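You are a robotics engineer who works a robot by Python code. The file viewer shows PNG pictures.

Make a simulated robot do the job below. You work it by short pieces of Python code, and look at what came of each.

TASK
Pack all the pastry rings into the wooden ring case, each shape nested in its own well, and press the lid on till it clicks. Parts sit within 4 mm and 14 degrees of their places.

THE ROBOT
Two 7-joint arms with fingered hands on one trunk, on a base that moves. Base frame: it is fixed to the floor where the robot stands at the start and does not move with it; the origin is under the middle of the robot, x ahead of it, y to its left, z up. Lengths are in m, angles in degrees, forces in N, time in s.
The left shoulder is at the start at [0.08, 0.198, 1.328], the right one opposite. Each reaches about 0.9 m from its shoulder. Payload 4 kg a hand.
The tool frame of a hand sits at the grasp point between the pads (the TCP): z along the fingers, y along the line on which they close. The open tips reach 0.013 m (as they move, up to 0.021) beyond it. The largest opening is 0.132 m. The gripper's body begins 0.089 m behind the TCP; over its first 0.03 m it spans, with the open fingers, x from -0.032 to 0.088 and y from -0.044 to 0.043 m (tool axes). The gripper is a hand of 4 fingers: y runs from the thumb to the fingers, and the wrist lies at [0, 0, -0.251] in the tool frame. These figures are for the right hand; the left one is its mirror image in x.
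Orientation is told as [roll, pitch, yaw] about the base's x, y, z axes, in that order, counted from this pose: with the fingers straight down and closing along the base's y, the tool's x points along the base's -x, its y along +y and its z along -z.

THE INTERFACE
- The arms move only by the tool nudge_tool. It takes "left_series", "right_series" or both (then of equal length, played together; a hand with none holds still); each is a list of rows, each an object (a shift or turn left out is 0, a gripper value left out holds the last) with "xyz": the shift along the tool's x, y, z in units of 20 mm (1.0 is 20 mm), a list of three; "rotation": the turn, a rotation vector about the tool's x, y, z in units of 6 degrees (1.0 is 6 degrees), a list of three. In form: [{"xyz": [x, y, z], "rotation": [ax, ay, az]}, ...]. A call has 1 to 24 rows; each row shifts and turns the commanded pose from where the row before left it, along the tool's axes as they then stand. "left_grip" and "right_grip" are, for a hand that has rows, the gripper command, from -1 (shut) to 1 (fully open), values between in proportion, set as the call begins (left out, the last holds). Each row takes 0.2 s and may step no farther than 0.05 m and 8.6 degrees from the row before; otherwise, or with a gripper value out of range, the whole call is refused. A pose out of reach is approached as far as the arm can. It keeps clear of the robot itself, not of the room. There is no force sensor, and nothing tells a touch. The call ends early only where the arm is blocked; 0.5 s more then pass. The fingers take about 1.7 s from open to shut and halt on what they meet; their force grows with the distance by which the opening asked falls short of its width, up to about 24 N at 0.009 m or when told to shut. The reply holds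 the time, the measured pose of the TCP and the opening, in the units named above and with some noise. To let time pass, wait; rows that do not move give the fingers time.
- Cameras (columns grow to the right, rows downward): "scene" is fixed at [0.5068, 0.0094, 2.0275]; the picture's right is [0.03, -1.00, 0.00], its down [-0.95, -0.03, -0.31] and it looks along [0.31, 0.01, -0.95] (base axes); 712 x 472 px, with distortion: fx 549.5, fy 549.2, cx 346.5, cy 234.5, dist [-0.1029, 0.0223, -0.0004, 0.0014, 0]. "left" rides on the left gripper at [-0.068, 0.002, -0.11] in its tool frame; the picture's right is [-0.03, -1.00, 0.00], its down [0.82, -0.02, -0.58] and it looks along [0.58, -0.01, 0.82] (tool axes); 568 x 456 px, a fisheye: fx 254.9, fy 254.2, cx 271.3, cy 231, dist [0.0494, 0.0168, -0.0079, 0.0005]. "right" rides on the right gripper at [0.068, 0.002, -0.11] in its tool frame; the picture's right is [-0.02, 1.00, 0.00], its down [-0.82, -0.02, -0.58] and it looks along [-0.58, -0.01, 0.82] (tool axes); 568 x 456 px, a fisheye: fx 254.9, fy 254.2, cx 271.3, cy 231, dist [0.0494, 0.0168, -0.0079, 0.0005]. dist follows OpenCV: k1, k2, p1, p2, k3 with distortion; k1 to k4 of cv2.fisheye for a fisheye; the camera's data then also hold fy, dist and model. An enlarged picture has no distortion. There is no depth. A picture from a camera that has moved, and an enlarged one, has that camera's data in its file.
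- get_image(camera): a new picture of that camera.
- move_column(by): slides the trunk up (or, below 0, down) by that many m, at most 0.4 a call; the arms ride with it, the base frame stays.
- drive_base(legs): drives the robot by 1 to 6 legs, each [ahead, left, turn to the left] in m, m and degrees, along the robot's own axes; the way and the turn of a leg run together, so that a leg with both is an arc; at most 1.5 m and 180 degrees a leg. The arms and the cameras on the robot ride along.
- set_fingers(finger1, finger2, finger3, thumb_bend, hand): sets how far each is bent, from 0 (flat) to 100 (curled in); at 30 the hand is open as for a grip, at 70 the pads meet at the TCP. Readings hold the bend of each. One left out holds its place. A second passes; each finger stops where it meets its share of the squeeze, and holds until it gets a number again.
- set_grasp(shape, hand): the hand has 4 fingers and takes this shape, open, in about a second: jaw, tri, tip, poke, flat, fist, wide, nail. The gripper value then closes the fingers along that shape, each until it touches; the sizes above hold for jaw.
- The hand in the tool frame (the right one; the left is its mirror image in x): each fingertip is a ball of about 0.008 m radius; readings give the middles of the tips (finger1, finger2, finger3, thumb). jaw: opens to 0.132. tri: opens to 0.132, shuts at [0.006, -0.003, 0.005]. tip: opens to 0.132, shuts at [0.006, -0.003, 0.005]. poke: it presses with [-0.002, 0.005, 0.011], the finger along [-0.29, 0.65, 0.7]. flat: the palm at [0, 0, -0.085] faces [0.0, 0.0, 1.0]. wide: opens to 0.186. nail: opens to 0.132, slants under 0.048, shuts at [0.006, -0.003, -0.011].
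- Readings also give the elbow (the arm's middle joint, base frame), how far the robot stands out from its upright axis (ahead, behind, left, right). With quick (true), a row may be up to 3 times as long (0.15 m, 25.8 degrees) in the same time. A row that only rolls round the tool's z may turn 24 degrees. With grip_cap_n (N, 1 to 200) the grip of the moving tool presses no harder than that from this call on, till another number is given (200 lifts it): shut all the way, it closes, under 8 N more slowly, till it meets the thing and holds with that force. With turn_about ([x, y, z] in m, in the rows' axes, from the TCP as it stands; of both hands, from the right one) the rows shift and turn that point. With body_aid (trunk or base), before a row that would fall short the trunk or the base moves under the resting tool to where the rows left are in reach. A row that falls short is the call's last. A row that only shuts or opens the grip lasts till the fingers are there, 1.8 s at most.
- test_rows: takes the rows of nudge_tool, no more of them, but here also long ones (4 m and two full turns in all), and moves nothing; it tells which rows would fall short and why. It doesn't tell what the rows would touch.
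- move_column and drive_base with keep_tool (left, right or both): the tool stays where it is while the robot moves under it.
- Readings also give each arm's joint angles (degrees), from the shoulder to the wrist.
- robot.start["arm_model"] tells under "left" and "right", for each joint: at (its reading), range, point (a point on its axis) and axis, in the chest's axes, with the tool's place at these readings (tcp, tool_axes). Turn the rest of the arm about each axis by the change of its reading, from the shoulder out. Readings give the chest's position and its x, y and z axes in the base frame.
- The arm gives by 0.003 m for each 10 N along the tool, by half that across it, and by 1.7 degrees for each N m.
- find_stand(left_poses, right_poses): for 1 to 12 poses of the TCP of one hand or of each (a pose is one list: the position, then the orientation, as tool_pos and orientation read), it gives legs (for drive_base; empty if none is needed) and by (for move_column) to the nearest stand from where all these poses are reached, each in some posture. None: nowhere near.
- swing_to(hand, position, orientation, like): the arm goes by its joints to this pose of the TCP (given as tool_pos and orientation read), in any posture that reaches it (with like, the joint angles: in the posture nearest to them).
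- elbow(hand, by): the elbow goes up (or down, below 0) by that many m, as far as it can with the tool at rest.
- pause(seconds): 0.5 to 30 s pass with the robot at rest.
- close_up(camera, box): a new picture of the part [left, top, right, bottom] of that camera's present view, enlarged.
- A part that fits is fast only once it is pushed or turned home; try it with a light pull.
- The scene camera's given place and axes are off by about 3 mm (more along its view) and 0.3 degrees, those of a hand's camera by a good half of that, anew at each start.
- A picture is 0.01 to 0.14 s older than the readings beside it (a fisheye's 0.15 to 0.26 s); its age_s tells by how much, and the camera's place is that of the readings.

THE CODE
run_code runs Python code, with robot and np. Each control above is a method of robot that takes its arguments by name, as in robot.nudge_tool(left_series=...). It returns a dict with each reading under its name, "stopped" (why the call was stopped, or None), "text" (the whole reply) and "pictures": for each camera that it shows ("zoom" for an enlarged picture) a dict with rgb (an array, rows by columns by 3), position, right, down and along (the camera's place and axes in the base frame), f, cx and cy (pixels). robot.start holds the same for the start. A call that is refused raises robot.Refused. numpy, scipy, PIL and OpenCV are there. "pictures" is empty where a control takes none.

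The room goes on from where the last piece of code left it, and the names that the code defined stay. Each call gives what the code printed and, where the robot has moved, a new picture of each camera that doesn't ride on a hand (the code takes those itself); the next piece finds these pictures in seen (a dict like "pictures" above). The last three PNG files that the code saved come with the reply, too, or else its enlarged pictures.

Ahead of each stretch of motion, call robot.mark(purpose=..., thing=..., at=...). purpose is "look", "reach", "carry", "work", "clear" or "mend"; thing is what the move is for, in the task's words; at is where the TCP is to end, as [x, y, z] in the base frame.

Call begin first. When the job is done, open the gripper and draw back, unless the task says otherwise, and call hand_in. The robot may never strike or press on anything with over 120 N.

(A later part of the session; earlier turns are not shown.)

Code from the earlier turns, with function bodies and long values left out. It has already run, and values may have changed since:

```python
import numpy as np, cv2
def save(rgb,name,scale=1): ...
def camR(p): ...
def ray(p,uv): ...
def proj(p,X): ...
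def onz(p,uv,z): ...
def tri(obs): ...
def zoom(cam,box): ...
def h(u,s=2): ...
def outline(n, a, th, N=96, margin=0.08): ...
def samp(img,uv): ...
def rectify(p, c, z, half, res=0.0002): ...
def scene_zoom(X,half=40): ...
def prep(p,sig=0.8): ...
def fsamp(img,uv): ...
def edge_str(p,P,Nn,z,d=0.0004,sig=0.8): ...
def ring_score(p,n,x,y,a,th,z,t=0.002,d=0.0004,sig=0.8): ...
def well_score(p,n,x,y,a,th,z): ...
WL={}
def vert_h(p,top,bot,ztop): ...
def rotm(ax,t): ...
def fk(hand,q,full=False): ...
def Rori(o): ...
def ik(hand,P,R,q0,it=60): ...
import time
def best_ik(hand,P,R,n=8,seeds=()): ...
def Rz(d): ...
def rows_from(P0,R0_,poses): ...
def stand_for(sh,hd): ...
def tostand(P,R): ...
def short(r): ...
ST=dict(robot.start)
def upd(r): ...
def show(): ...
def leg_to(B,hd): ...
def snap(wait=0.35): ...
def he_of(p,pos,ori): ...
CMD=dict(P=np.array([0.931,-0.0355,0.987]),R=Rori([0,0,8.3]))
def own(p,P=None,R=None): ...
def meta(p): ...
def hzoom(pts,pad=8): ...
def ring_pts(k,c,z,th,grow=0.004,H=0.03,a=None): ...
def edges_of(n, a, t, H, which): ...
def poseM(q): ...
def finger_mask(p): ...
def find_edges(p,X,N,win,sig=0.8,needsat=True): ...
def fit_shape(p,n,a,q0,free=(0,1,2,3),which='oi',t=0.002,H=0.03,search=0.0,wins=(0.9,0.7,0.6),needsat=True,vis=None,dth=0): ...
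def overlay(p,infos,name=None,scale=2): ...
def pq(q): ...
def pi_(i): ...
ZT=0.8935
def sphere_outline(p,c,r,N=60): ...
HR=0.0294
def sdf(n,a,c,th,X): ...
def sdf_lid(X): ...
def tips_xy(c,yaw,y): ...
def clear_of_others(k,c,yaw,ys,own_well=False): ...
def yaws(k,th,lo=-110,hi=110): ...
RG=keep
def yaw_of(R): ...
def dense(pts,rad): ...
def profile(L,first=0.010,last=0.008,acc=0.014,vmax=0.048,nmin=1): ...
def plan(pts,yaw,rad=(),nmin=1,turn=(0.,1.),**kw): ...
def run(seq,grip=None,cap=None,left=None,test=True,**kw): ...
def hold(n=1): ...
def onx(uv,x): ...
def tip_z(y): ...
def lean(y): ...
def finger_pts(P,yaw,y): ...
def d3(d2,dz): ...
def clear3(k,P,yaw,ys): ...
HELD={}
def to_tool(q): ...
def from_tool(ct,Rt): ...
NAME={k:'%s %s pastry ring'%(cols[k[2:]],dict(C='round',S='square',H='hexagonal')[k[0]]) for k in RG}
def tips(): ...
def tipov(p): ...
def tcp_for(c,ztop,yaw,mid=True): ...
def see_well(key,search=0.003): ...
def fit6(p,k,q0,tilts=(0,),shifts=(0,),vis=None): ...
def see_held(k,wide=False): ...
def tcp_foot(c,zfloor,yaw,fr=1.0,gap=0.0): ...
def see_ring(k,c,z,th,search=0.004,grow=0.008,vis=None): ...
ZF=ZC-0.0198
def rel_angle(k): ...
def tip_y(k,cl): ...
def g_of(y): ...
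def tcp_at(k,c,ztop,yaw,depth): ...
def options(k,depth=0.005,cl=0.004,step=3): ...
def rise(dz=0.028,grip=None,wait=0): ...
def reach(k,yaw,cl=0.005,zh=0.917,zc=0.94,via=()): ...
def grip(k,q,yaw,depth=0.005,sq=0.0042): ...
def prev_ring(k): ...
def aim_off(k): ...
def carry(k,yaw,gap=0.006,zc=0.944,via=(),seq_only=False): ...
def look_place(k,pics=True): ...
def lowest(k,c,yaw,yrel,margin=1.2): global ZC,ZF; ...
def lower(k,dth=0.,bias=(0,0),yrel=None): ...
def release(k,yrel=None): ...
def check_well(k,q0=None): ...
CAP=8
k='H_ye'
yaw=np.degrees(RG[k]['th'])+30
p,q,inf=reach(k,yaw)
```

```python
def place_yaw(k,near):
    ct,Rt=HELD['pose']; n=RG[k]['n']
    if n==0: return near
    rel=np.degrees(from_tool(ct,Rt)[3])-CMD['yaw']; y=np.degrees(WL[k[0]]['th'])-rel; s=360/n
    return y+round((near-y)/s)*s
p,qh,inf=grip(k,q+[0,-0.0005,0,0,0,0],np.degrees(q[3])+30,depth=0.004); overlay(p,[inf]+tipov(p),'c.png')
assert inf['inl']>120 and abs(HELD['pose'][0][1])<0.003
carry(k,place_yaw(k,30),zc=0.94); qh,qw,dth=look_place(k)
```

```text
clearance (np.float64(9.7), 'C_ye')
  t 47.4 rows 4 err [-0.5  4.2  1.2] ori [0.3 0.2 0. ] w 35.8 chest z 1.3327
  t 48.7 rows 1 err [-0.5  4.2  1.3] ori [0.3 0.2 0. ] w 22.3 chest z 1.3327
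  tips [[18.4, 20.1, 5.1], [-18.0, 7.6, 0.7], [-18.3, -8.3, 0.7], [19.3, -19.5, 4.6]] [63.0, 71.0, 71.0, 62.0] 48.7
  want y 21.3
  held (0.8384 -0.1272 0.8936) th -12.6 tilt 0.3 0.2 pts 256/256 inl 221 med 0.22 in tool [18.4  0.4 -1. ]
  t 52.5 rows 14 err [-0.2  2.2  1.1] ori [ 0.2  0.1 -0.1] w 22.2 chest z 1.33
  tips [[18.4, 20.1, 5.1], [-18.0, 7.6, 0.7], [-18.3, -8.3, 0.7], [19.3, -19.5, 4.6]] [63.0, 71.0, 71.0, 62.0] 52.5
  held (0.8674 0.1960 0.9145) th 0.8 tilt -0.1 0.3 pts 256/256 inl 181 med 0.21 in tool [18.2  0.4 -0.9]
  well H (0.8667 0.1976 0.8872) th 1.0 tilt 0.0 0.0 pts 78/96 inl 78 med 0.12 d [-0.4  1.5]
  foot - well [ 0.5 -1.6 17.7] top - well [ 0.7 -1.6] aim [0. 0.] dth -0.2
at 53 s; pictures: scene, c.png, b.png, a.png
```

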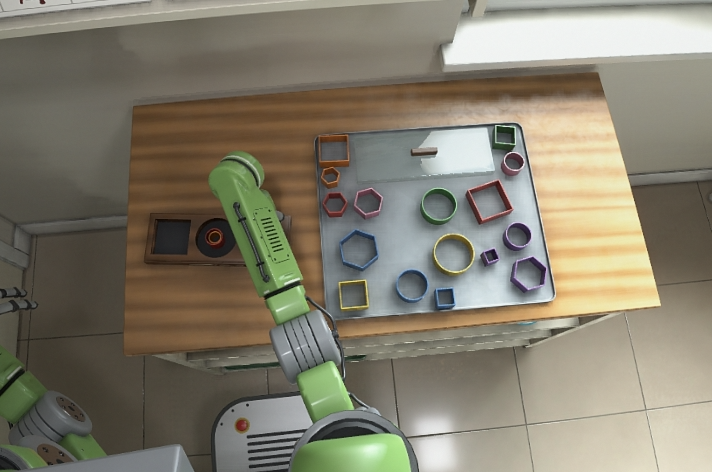

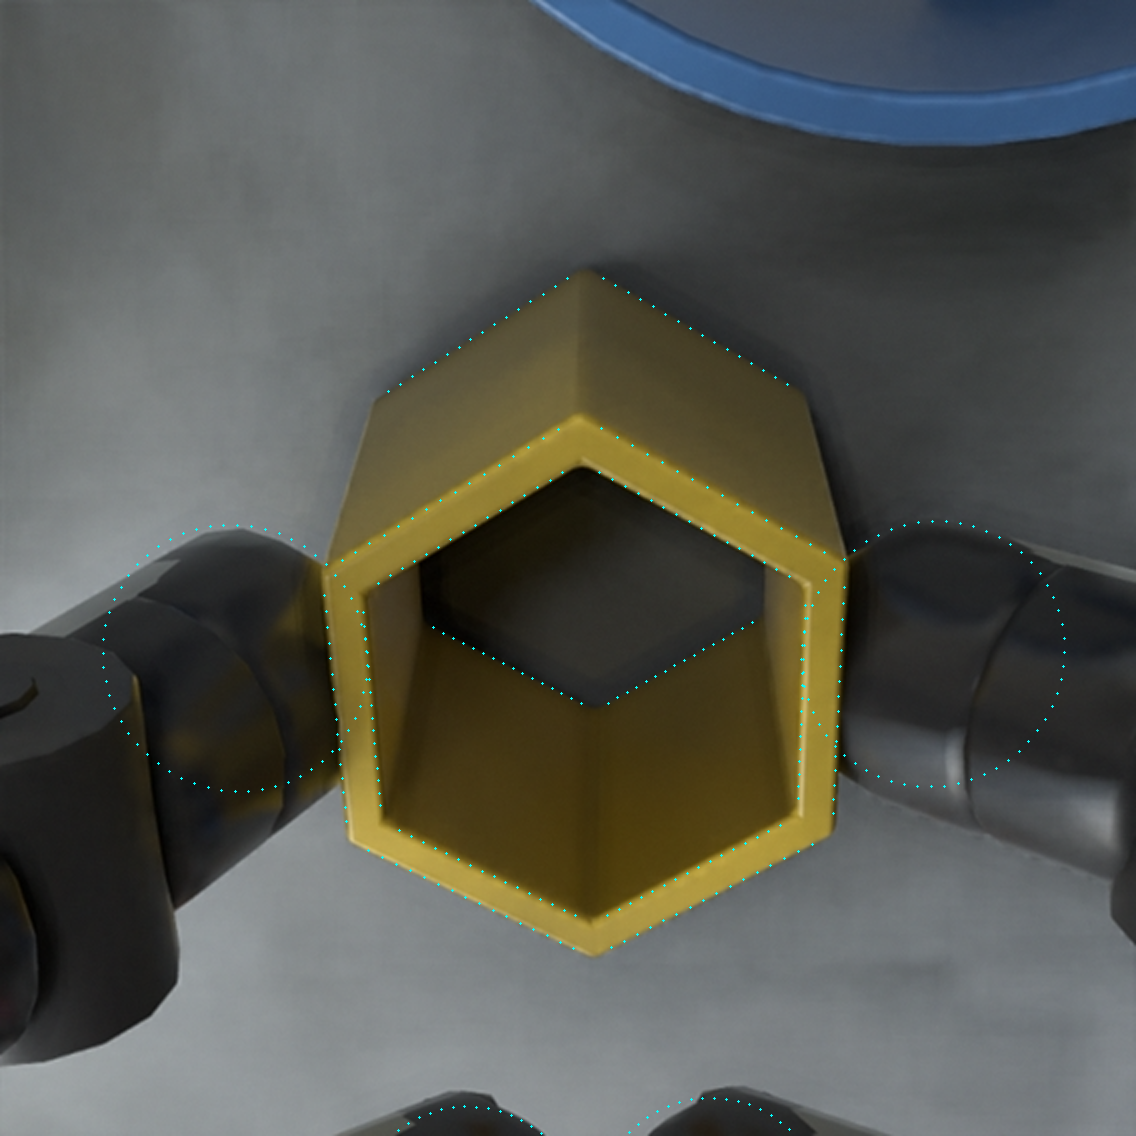

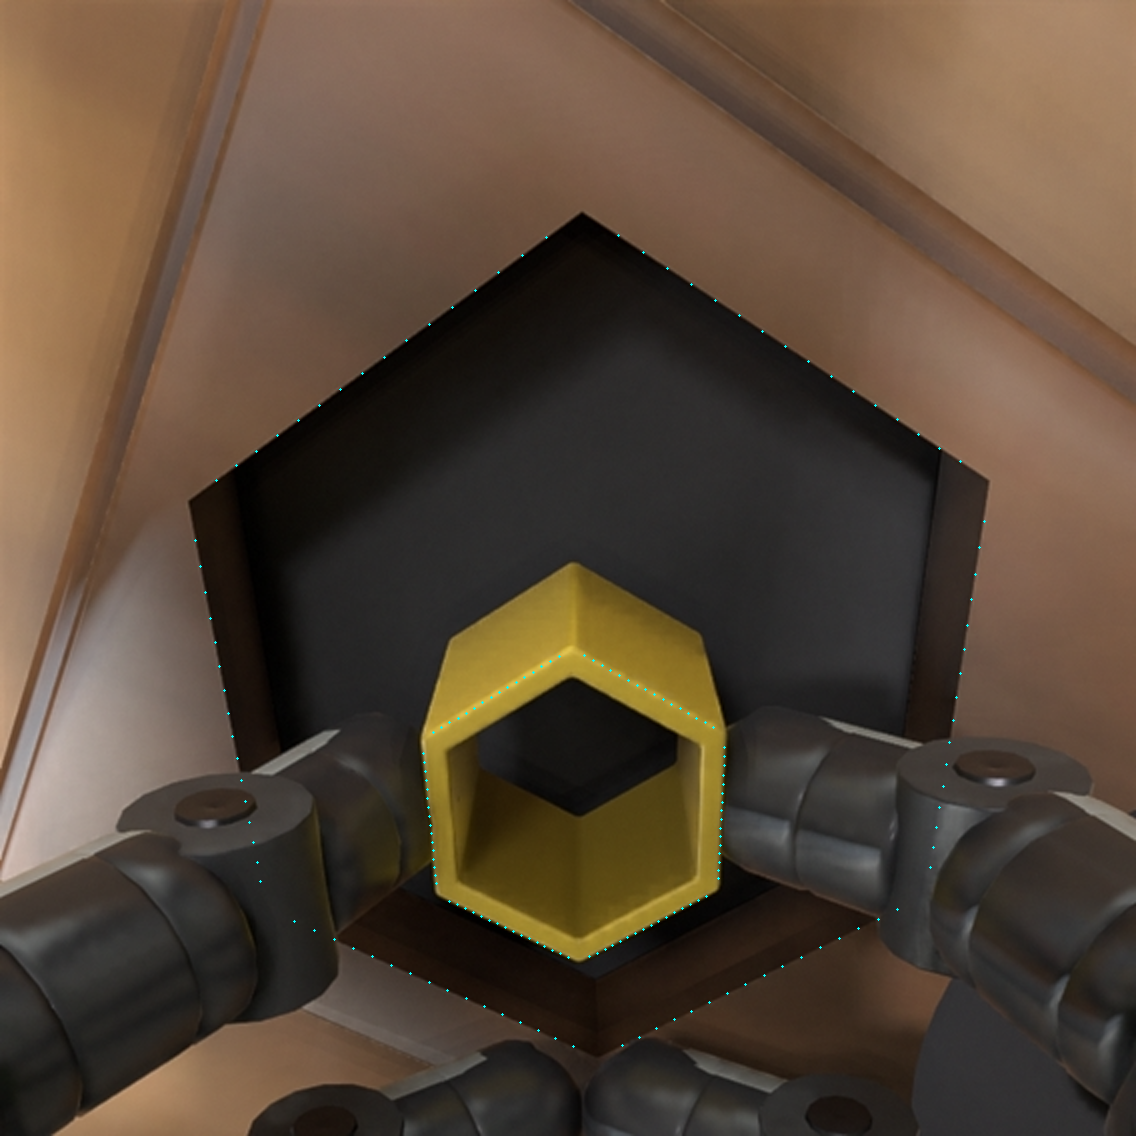

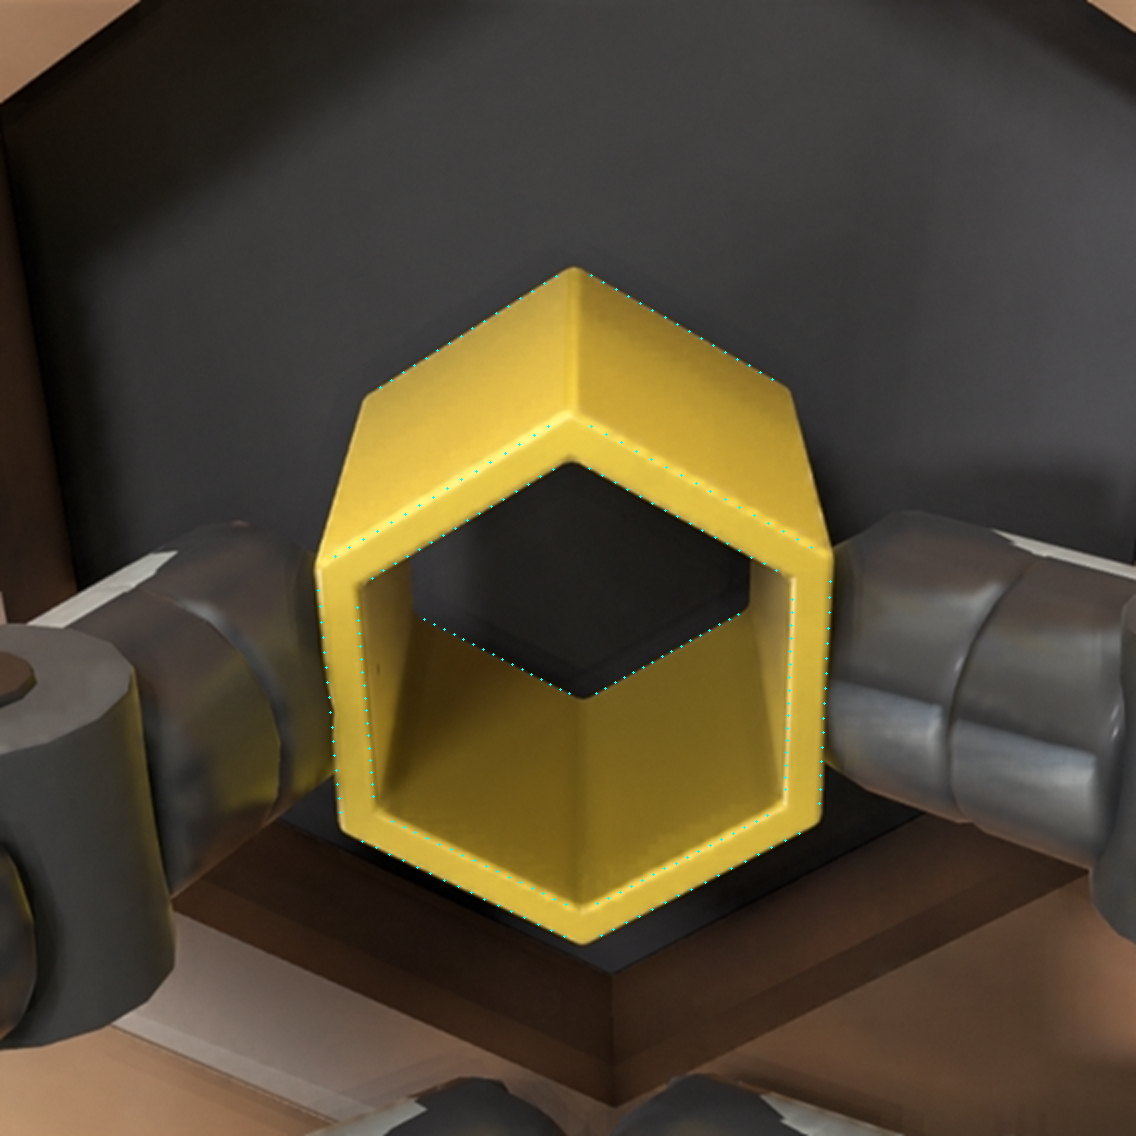

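```python
def lower_full(k,dth=0.,bias=(0,0),gap=0.0008):
    w=WL[k[0]]; yaw=CMD['yaw']-dth; P=tcp_foot(w['c']+aim_off(k)+bias,w['z']-0.0198,yaw,gap=gap); print('  move',((P-CMD['P'])*1e3).round(1))
    robot.mark(purpose='carry',thing=NAME[k],at=P.tolist())
    f=profile(CMD['P'][2]-P[2],first=0.006,last=0.004,acc=0.004,vmax=0.011); P0=CMD['P'].copy()
    run([(np.r_[P[:2],P0[2]+(P[2]-P0[2])*s],yaw) for s in f])
lower_full(k,dth,bias=(-0.0002,-0.0012),gap=0.0012); qh,qw,dth=look_place(k)
```

```text
move [ -0.8   0.4 -16.4]
  t 53.5 rows 3 err [ 0.5 -0.1 -0.1] ori [-0.1  0.1  0.2] w 22.2 chest z 1.33
  held (0.8666 0.1964 0.8981) th 1.0 tilt -0.0 0.3 pts 256/256 inl 179 med 0.29 in tool [18.2  0.4 -0.9]
  well H (0.8669 0.1985 0.8869) th 0.7 tilt 0.0 0.0 pts 65/96 inl 61 med 0.10 d [0.2 0.9]
  foot - well [-0.4 -2.1  1.6] top - well [-0.3 -2.1] aim [0. 0.] dth 0.3
at 53 s; pictures: scene, b.png, a.png
```

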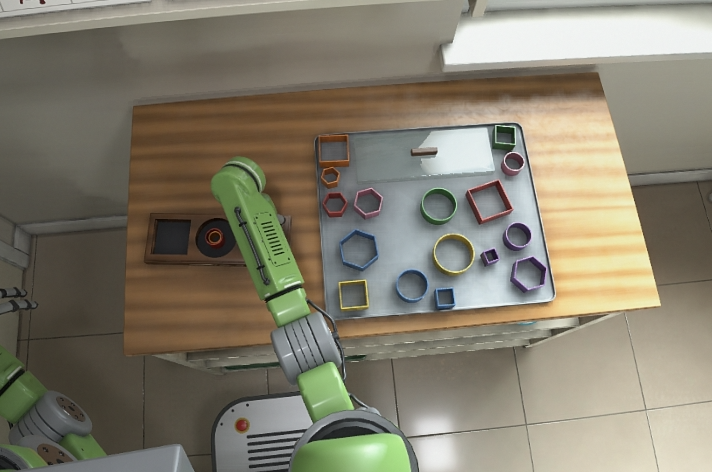

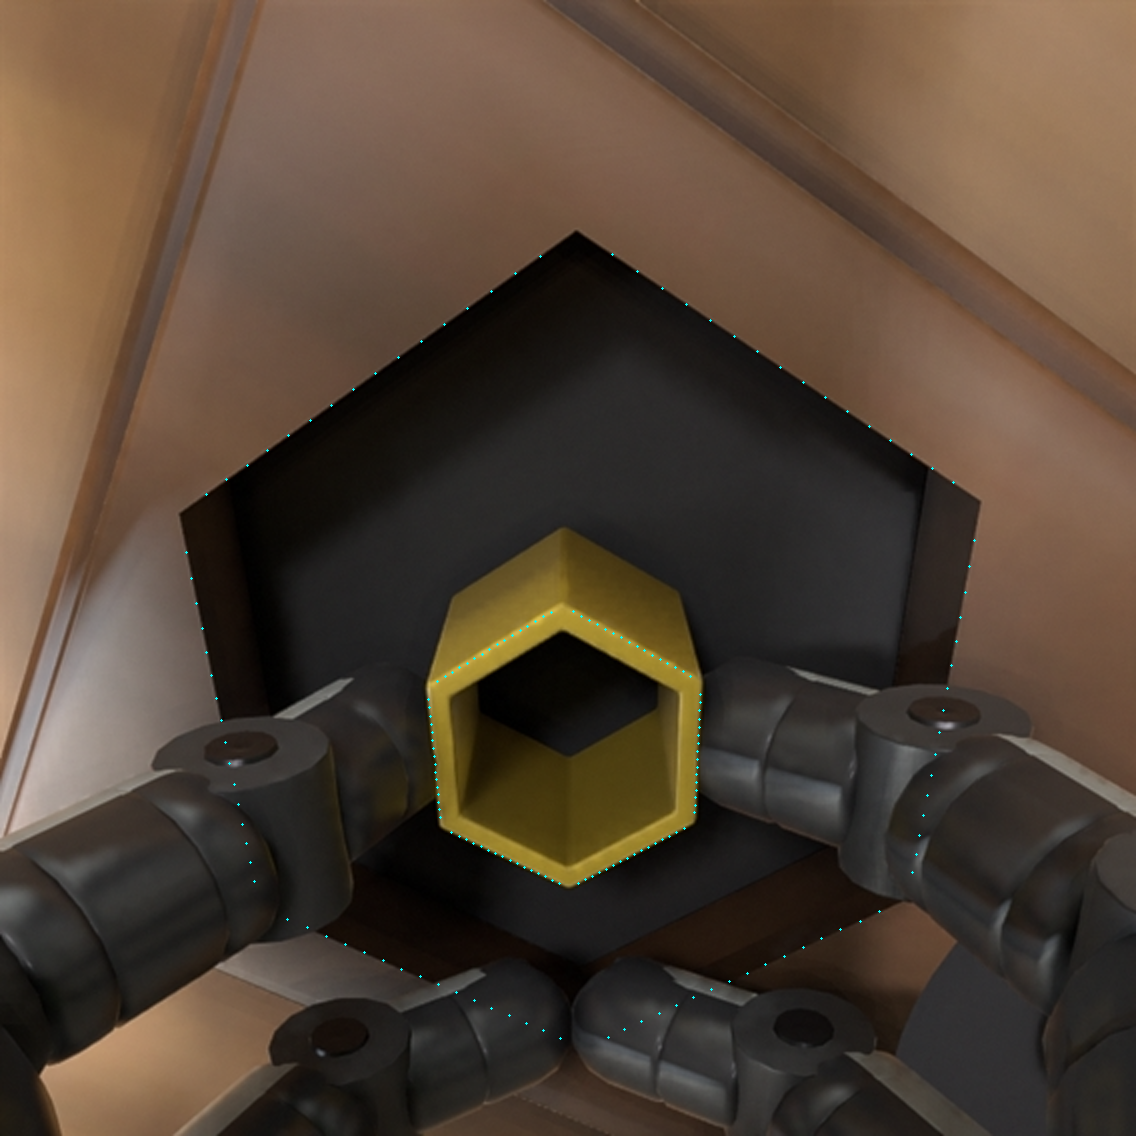

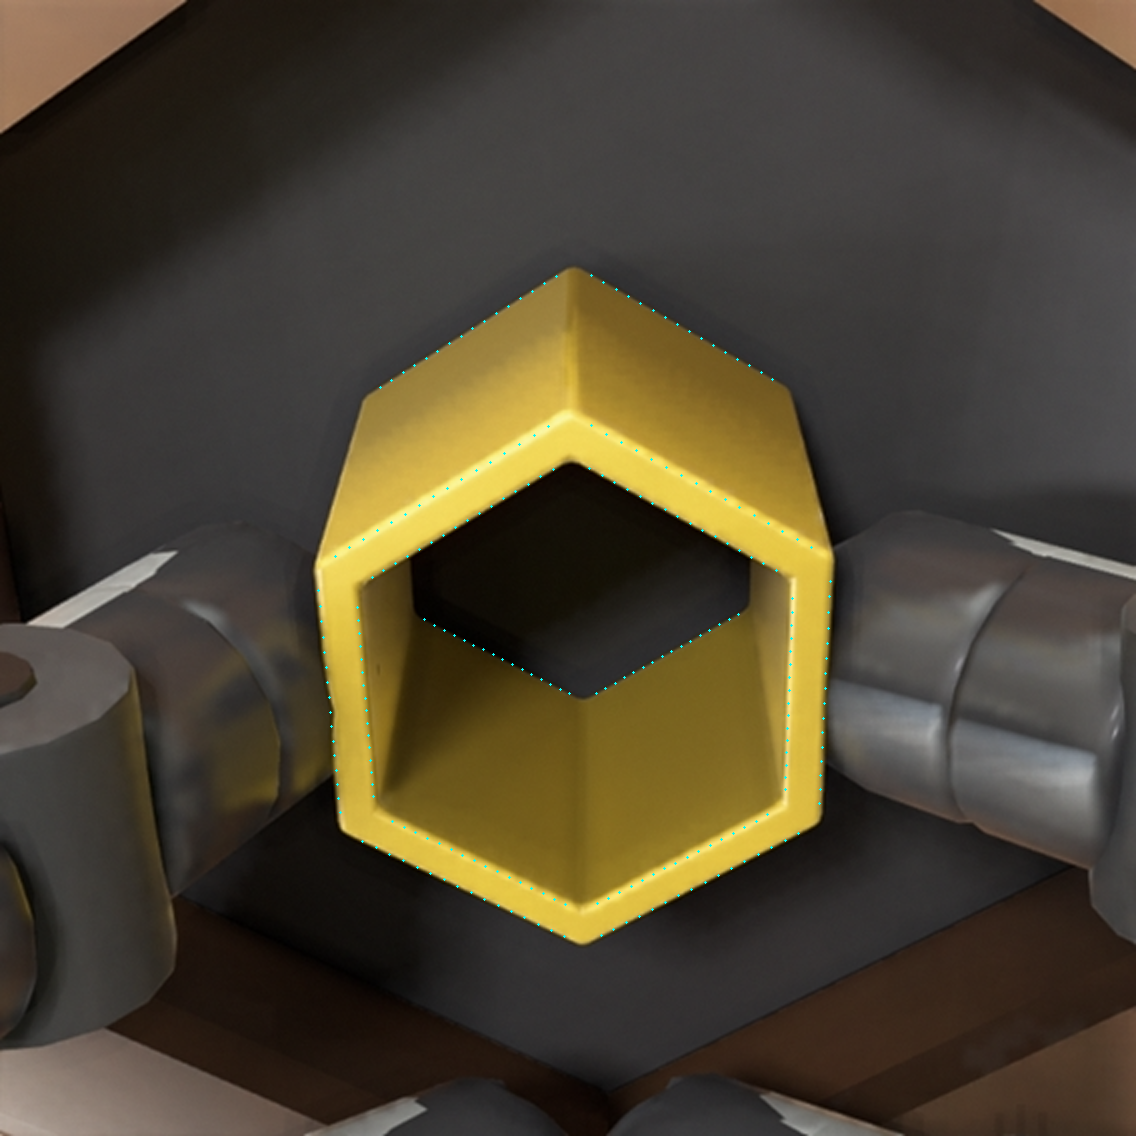

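```python
def trim(k,qh,qw,dth=0.,dz=0.,gain=1.0):
    R_,c_=poseM(qh); mid=c_-R_[:,2]*HR*0.7; d=(qw[:2]+aim_off(k)-mid[:2])*gain
    P=CMD['P']+np.r_[d,dz]; print('  trim',((P-CMD['P'])*1e3).round(1)); run([(P,CMD['yaw']-dth)])
trim(k,qh,qw,0,-0.0012); qh,qw,dth=look_place(k)
R_,c_=poseM(qh); assert np.linalg.norm(c_[:2]-qw[:2])<0.0016
robot.mark(purpose='clear',thing=NAME[k],at=CMD['P'].tolist())
upd(robot.set_fingers(thumb_bend=58,finger1=58,hand='right')); tips()
check_well(k,from_tool(*HELD['pose']))
```

```text
trim [ 0.4  2.1 -1.2]
  t 53.9 rows 1 err [0.8 2.5 0.7] ori [-0.1  0.   0.1] w 22.2 chest z 1.3301
  held (0.8670 0.1985 0.8969) th 1.0 tilt -0.0 0.3 pts 256/256 inl 175 med 0.30 in tool [18.2  0.4 -0.9]
  well H (0.8671 0.1997 0.8870) th 0.6 tilt 0.0 0.0 pts 64/96 inl 62 med 0.08 d [0.1 1.1]
  foot - well [-0.2 -1.1  0.2] top - well [-0.  -1.1] aim [0. 0.] dth 0.3
  tips [[17.5, 29.5, 5.7], [-18.0, 7.6, 0.7], [-18.3, -8.3, 0.7], [19.3, -28.2, 4.2]] [58.0, 71.0, 71.0, 58.0] 55.0
  well H (0.8664 0.1986 0.8874) th 0.6 tilt 0.0 0.0 pts 64/96 inl 64 med 0.07 d [-0.7 -1.1]
    H_ye off [ 1.  -1.2] above case 10.1 dth 0.3 pts 192/192 inl 138 med 0.41
at 55 s; pictures: scene, a.png, b.png
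```

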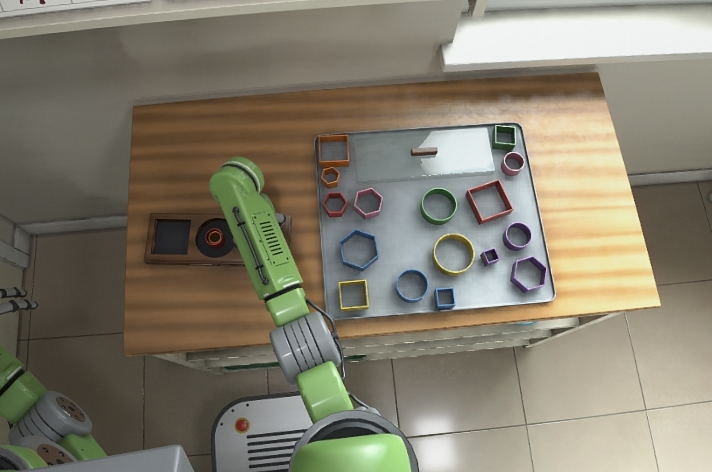

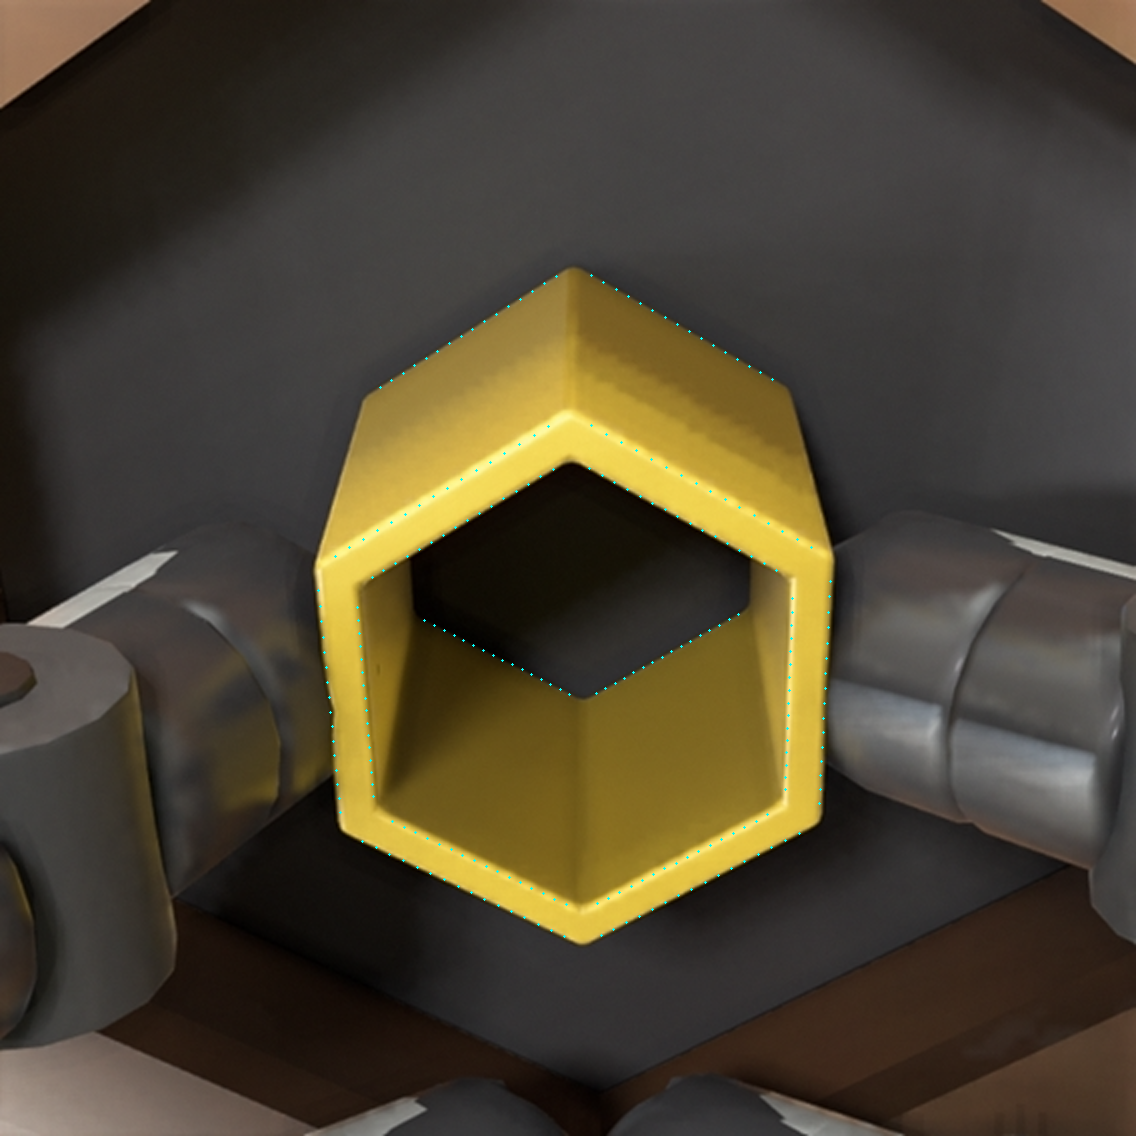

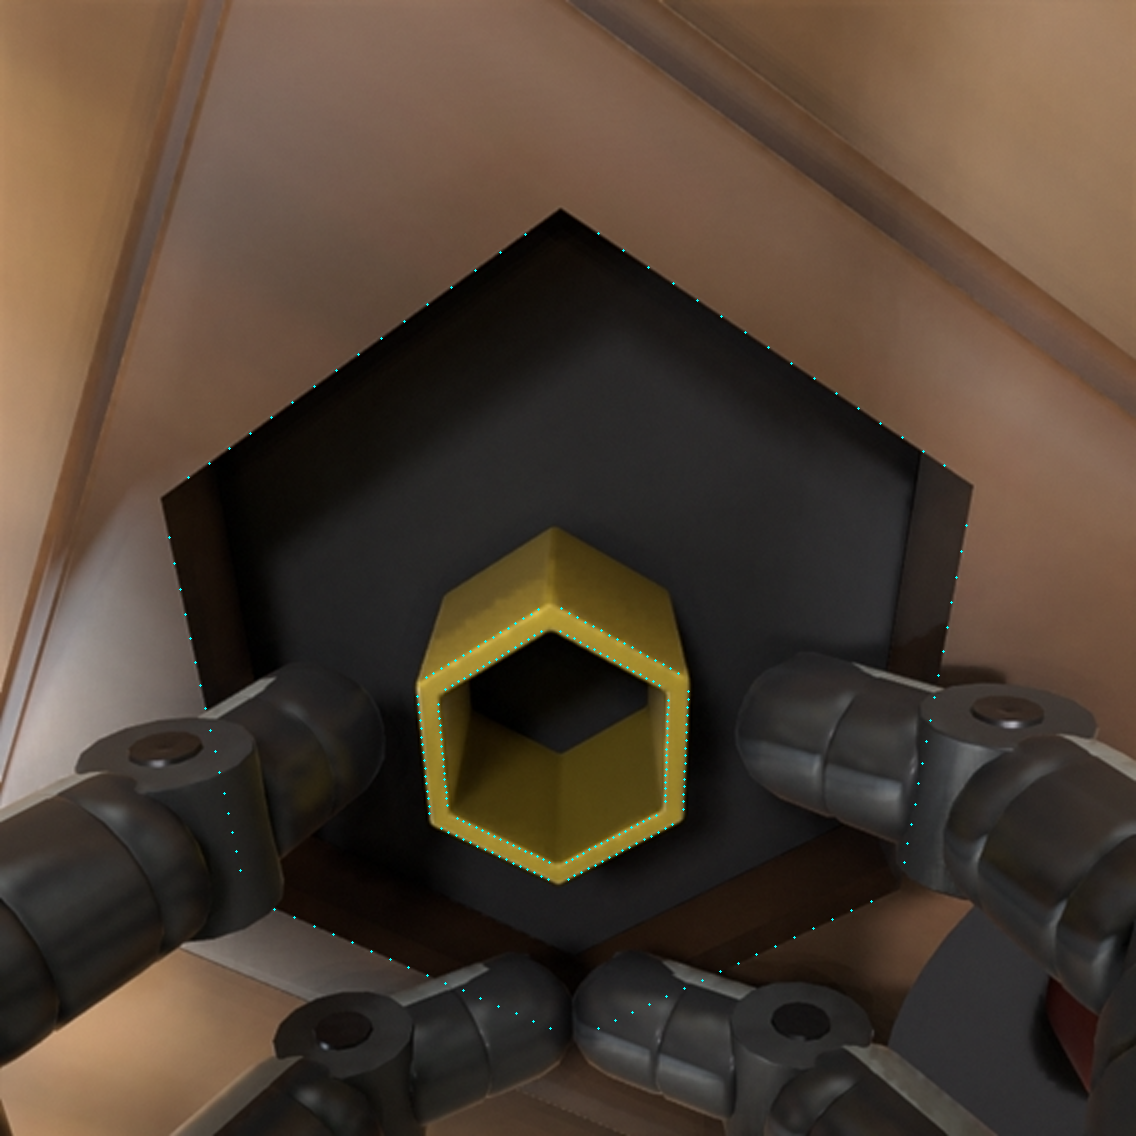

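```python
def snap(wait=0.5):
    if wait>0: upd(robot.pause(seconds=max(0.5,wait)))
def reach(k,yaw,cl=0.005,zh=0.917,zc=0.94,via=(),pre=0.0):
    r=RG[k]; P=tcp_at(k,r['c'],ZT,yaw,0.005); Pg=P.copy(); P[2]=zh; d=P[:2]-CMD['P'][:2]; d/=np.linalg.norm(d)
    if pre: pts=[np.r_[CMD['P'][:2],zc]]; rad=[(zc-CMD['P'][2]-pre,0.04)]
    else: pts=[np.r_[CMD['P'][:2]+0.05*d,zc]]; rad=[(0.03,0.03)]
    seq=plan(pts+[np.r_[v,zc] for v in via]+[np.r_[P[:2],zc],P],yaw,rad=rad+[(0.1,0.1)]*len(via)+[(0.04,zc-zh-0.006)],first=0.009 if pre else 0.012,acc=0.012,last=0.004)
    robot.mark(purpose='reach',thing=NAME[k],at=Pg.tolist())
    run(seq+seq[-1:]*2,grip=g_of(tip_y(k,cl)),cap=CAP)
    p,q,inf=see_ring(k,r['c'],ZT,r['th'],search=0.006,grow=0.014); return p,q,inf
def carry(k,yaw,gap=0.006,zc=0.944,via=(),seq_only=False):
    w=WL[k[0]]; zf=(ZF+HR if prev_ring(k) else ZF+0.012)
    P=tcp_foot(w['c']+aim_off(k),zf,yaw,gap=gap); zc=max(zc,P[2]+0.014)
    pts=[np.r_[CMD['P'][:2],zc]]+[np.r_[v,zc] for v in via]+[np.r_[P[:2],zc],P]
    seq=plan(pts,yaw,rad=[(zc-CMD['P'][2]-0.033,0.03)]+[(0.1,0.1)]*len(via)+[(0.035,min(0.012,zc-P[2]-0.005))],first=0.008,acc=0.011,last=0.004)
    if seq_only: return seq
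    robot.mark(purpose='carry',thing=NAME[k],at=tcp_foot(w['c'],ZF,yaw).tolist())
    run(seq); RG[k]['at']='hand'; tips()
rise(0.020)
k='H_or'; yaw=np.degrees(RG[k]['th'])
p,q,inf=reach(k,yaw,cl=0.0035); tips(); overlay(p,[inf]+tipov(p),'a.png')
snap(); p,q,inf=see_ring(k,q[:2],ZT,q[3],search=0,grow=0.014)
for j in ('S_or','H_rd'):
    _,qj,ij=see_ring(j,RG[j]['c'],ZT,RG[j]['th']); RG[j]['c']=qj[:2].copy()
for dx in (-0.002,-0.001,0,0.001): print(dx,clear3(k,tcp_at(k,q[:2]+[dx,0],ZT,yaw,0.0045),yaw,[tip_y(k,0.0035)]))
```

```text
t 56.0 rows 3 err [-0.1  3.2  1. ] ori [-0.1  0.   0.1] w 43.4 chest z 1.33
  t 58.3 rows 11 err [ 1.7  3.2 -0.5] ori [-0.1  0.2  0. ] w 33.7 chest z 1.328
  ring H_or (1.0185 0.0553 0.8933) th 17.3 tilt 0.0 0.0 pts 191/192 inl 156 med 0.45 d [ 0.4 -0.1]
  tips [[17.8, 24.7, 4.7], [-18.2, 22.6, 5.6], [-17.6, -23.0, 5.1], [19.0, -22.9, 5.4]] [61.0, 61.0, 61.0, 60.0] 58.3
  ring H_or (1.0182 0.0553 0.8934) th 17.3 tilt 0.0 0.0 pts 191/192 inl 160 med 0.43 d [-0.4  0. ]
  ring S_or (1.0866 0.0510 0.8932) th 4.3 tilt 0.0 0.0 pts 133/192 inl 89 med 0.73 d [0.5 0.2]
  ring H_rd (0.9528 0.0426 0.8934) th 4.8 tilt 0.0 0.0 pts 192/192 inl 173 med 0.43 d [0.1 0.1]
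-0.002 (np.float64(4.6), 'S_or')
-0.001 (np.float64(3.7), 'S_or')
0 (np.float64(2.7), 'S_or')
0.001 (np.float64(1.7), 'S_or')
at 59 s; pictures: scene, a.png
```

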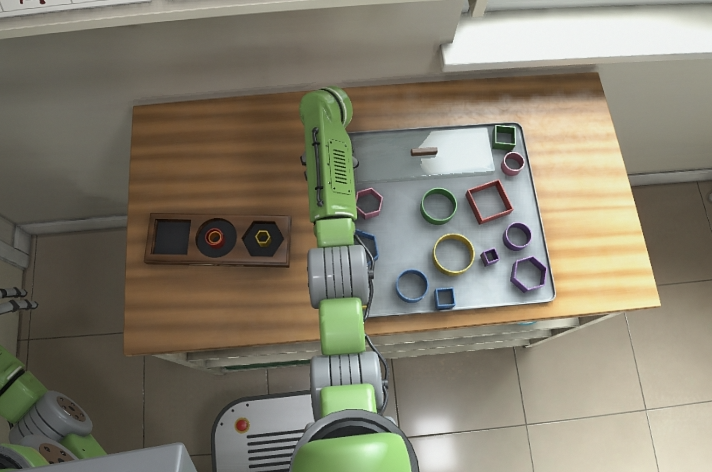

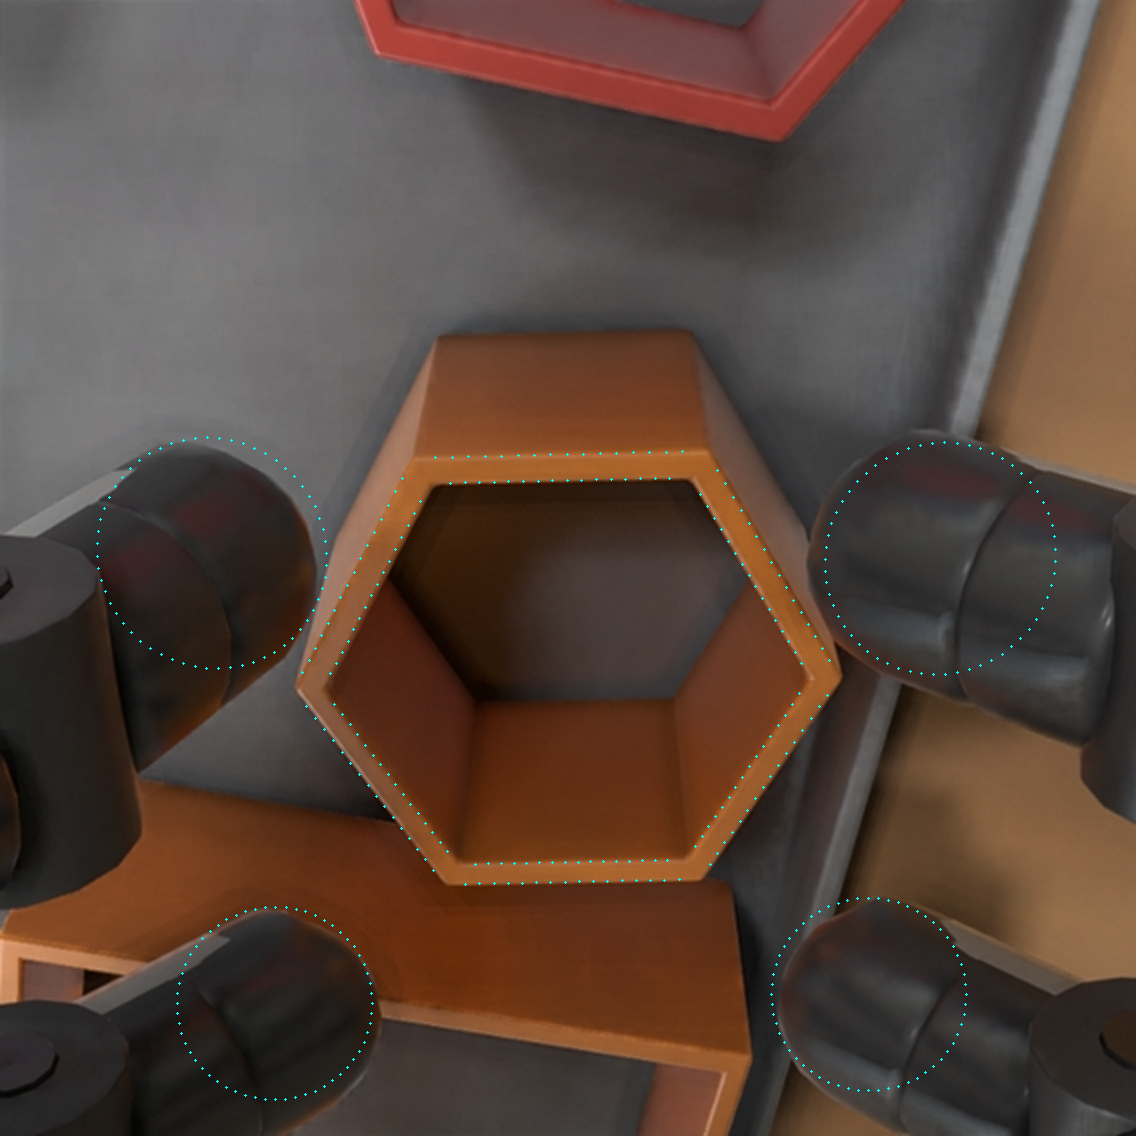

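```python
def grip(k,q,yaw,depth=0.0045,sq=0.0042):
    r=RG[k]; P=tcp_at(k,q,q[2],yaw,depth); print('  clearance',clear3(k,P+[0,0,ZT-q[2]],yaw,[ST['right_width']/2+0.008,tip_y(k,0)-0.002]))
    robot.mark(purpose='reach',thing=NAME[k],at=P.tolist())
    run(plan([np.r_[P[:2],CMD['P'][2]-0.005],P],yaw,rad=[(0.003,0.003)],last=0.005,acc=0.005,first=0.007)); HELD['pose']=to_tool(q); HELD['k']=k
    run(hold(1),grip=g_of(tip_y(k,0)-sq),cap=CAP,test=False); tips(); print('  want y %.1f'%(tip_y(k,0)*1e3))
    return see_held(k)
p,qh,inf=grip(k,q+[-0.0005,0,0,0,0,0],np.degrees(q[3])); overlay(p,[inf]+tipov(p),'c.png')
```

```text
clearance (np.float64(3.0), 'S_or')
  t 60.5 rows 4 err [ 0.   3.7 -0.3] ori [-0.1  0.2 -0. ] w 33.7 chest z 1.328
  t 61.6 rows 1 err [ 0.1  3.7 -0.2] ori [-0.1  0.2  0.1] w 22.0 chest z 1.328
  tips [[17.8, 17.7, 5.4], [-18.4, 17.8, 5.7], [-18.6, -17.8, 4.6], [18.4, -18.1, 4.5]] [64.0, 64.0, 64.0, 63.0] 61.6
  want y 19.9
  held (1.0183 0.0560 0.8931) th 17.5 tilt 0.5 0.2 pts 243/244 inl 213 med 0.39 in tool [-0.8  0.4  0.7]
at 62 s; pictures: scene, c.png
```

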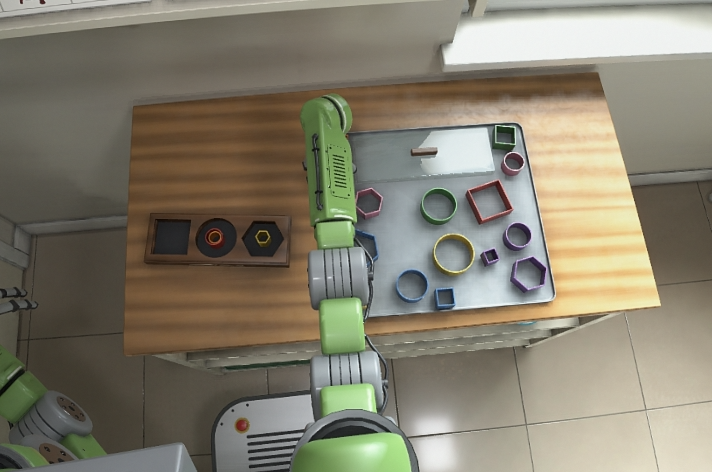

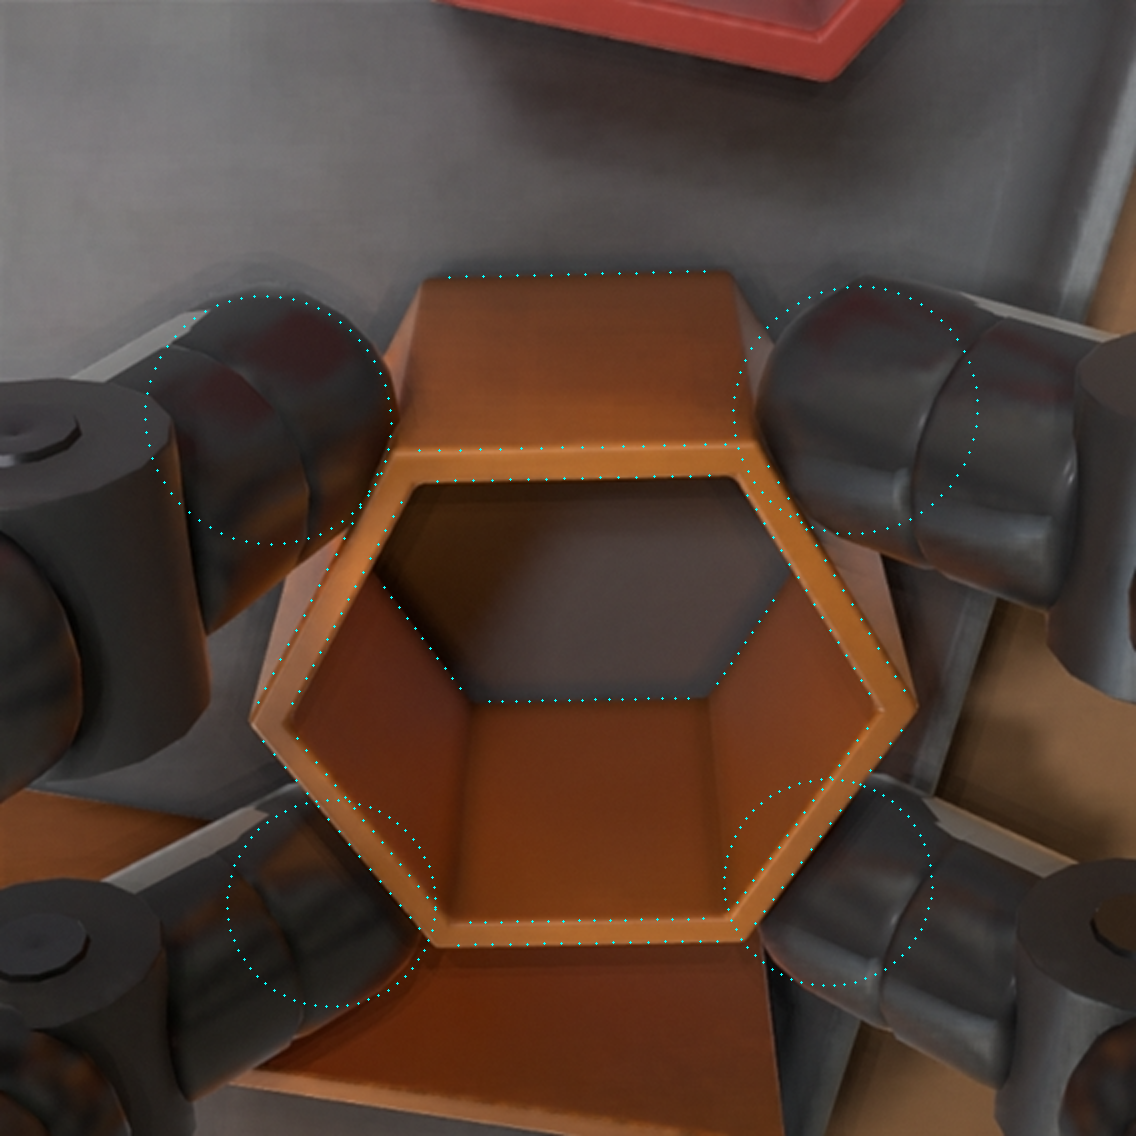

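```python
carry(k,place_yaw(k,0)); qh,qw,dth=look_place(k)
```

```text
t 64.0 rows 10 err [ 1.   3.8 -0.6] ori [-0.2  0.2  0.3] w 22.3 chest z 1.3283
  tips [[18.1, 18.0, 4.0], [-18.4, 17.8, 5.7], [-18.6, -17.8, 4.6], [18.4, -18.1, 4.5]] [64.0, 64.0, 64.0, 63.0] 64.0
  held (0.8669 0.1974 0.9328) th 0.8 tilt 0.2 0.0 pts 238/244 inl 190 med 0.32 in tool [-0.8  0.2 -0. ]
  well H (0.8663 0.1957 0.8882) th 0.5 tilt 0.0 0.0 pts 54/96 inl 52 med 0.08 d [-0.1 -2.9]
  foot - well [ 0.6  1.9 35.1] top - well [0.6 1.8] aim [ 0.5 -0.6] dth 0.3
at 65 s; pictures: scene, b.png, a.png
```

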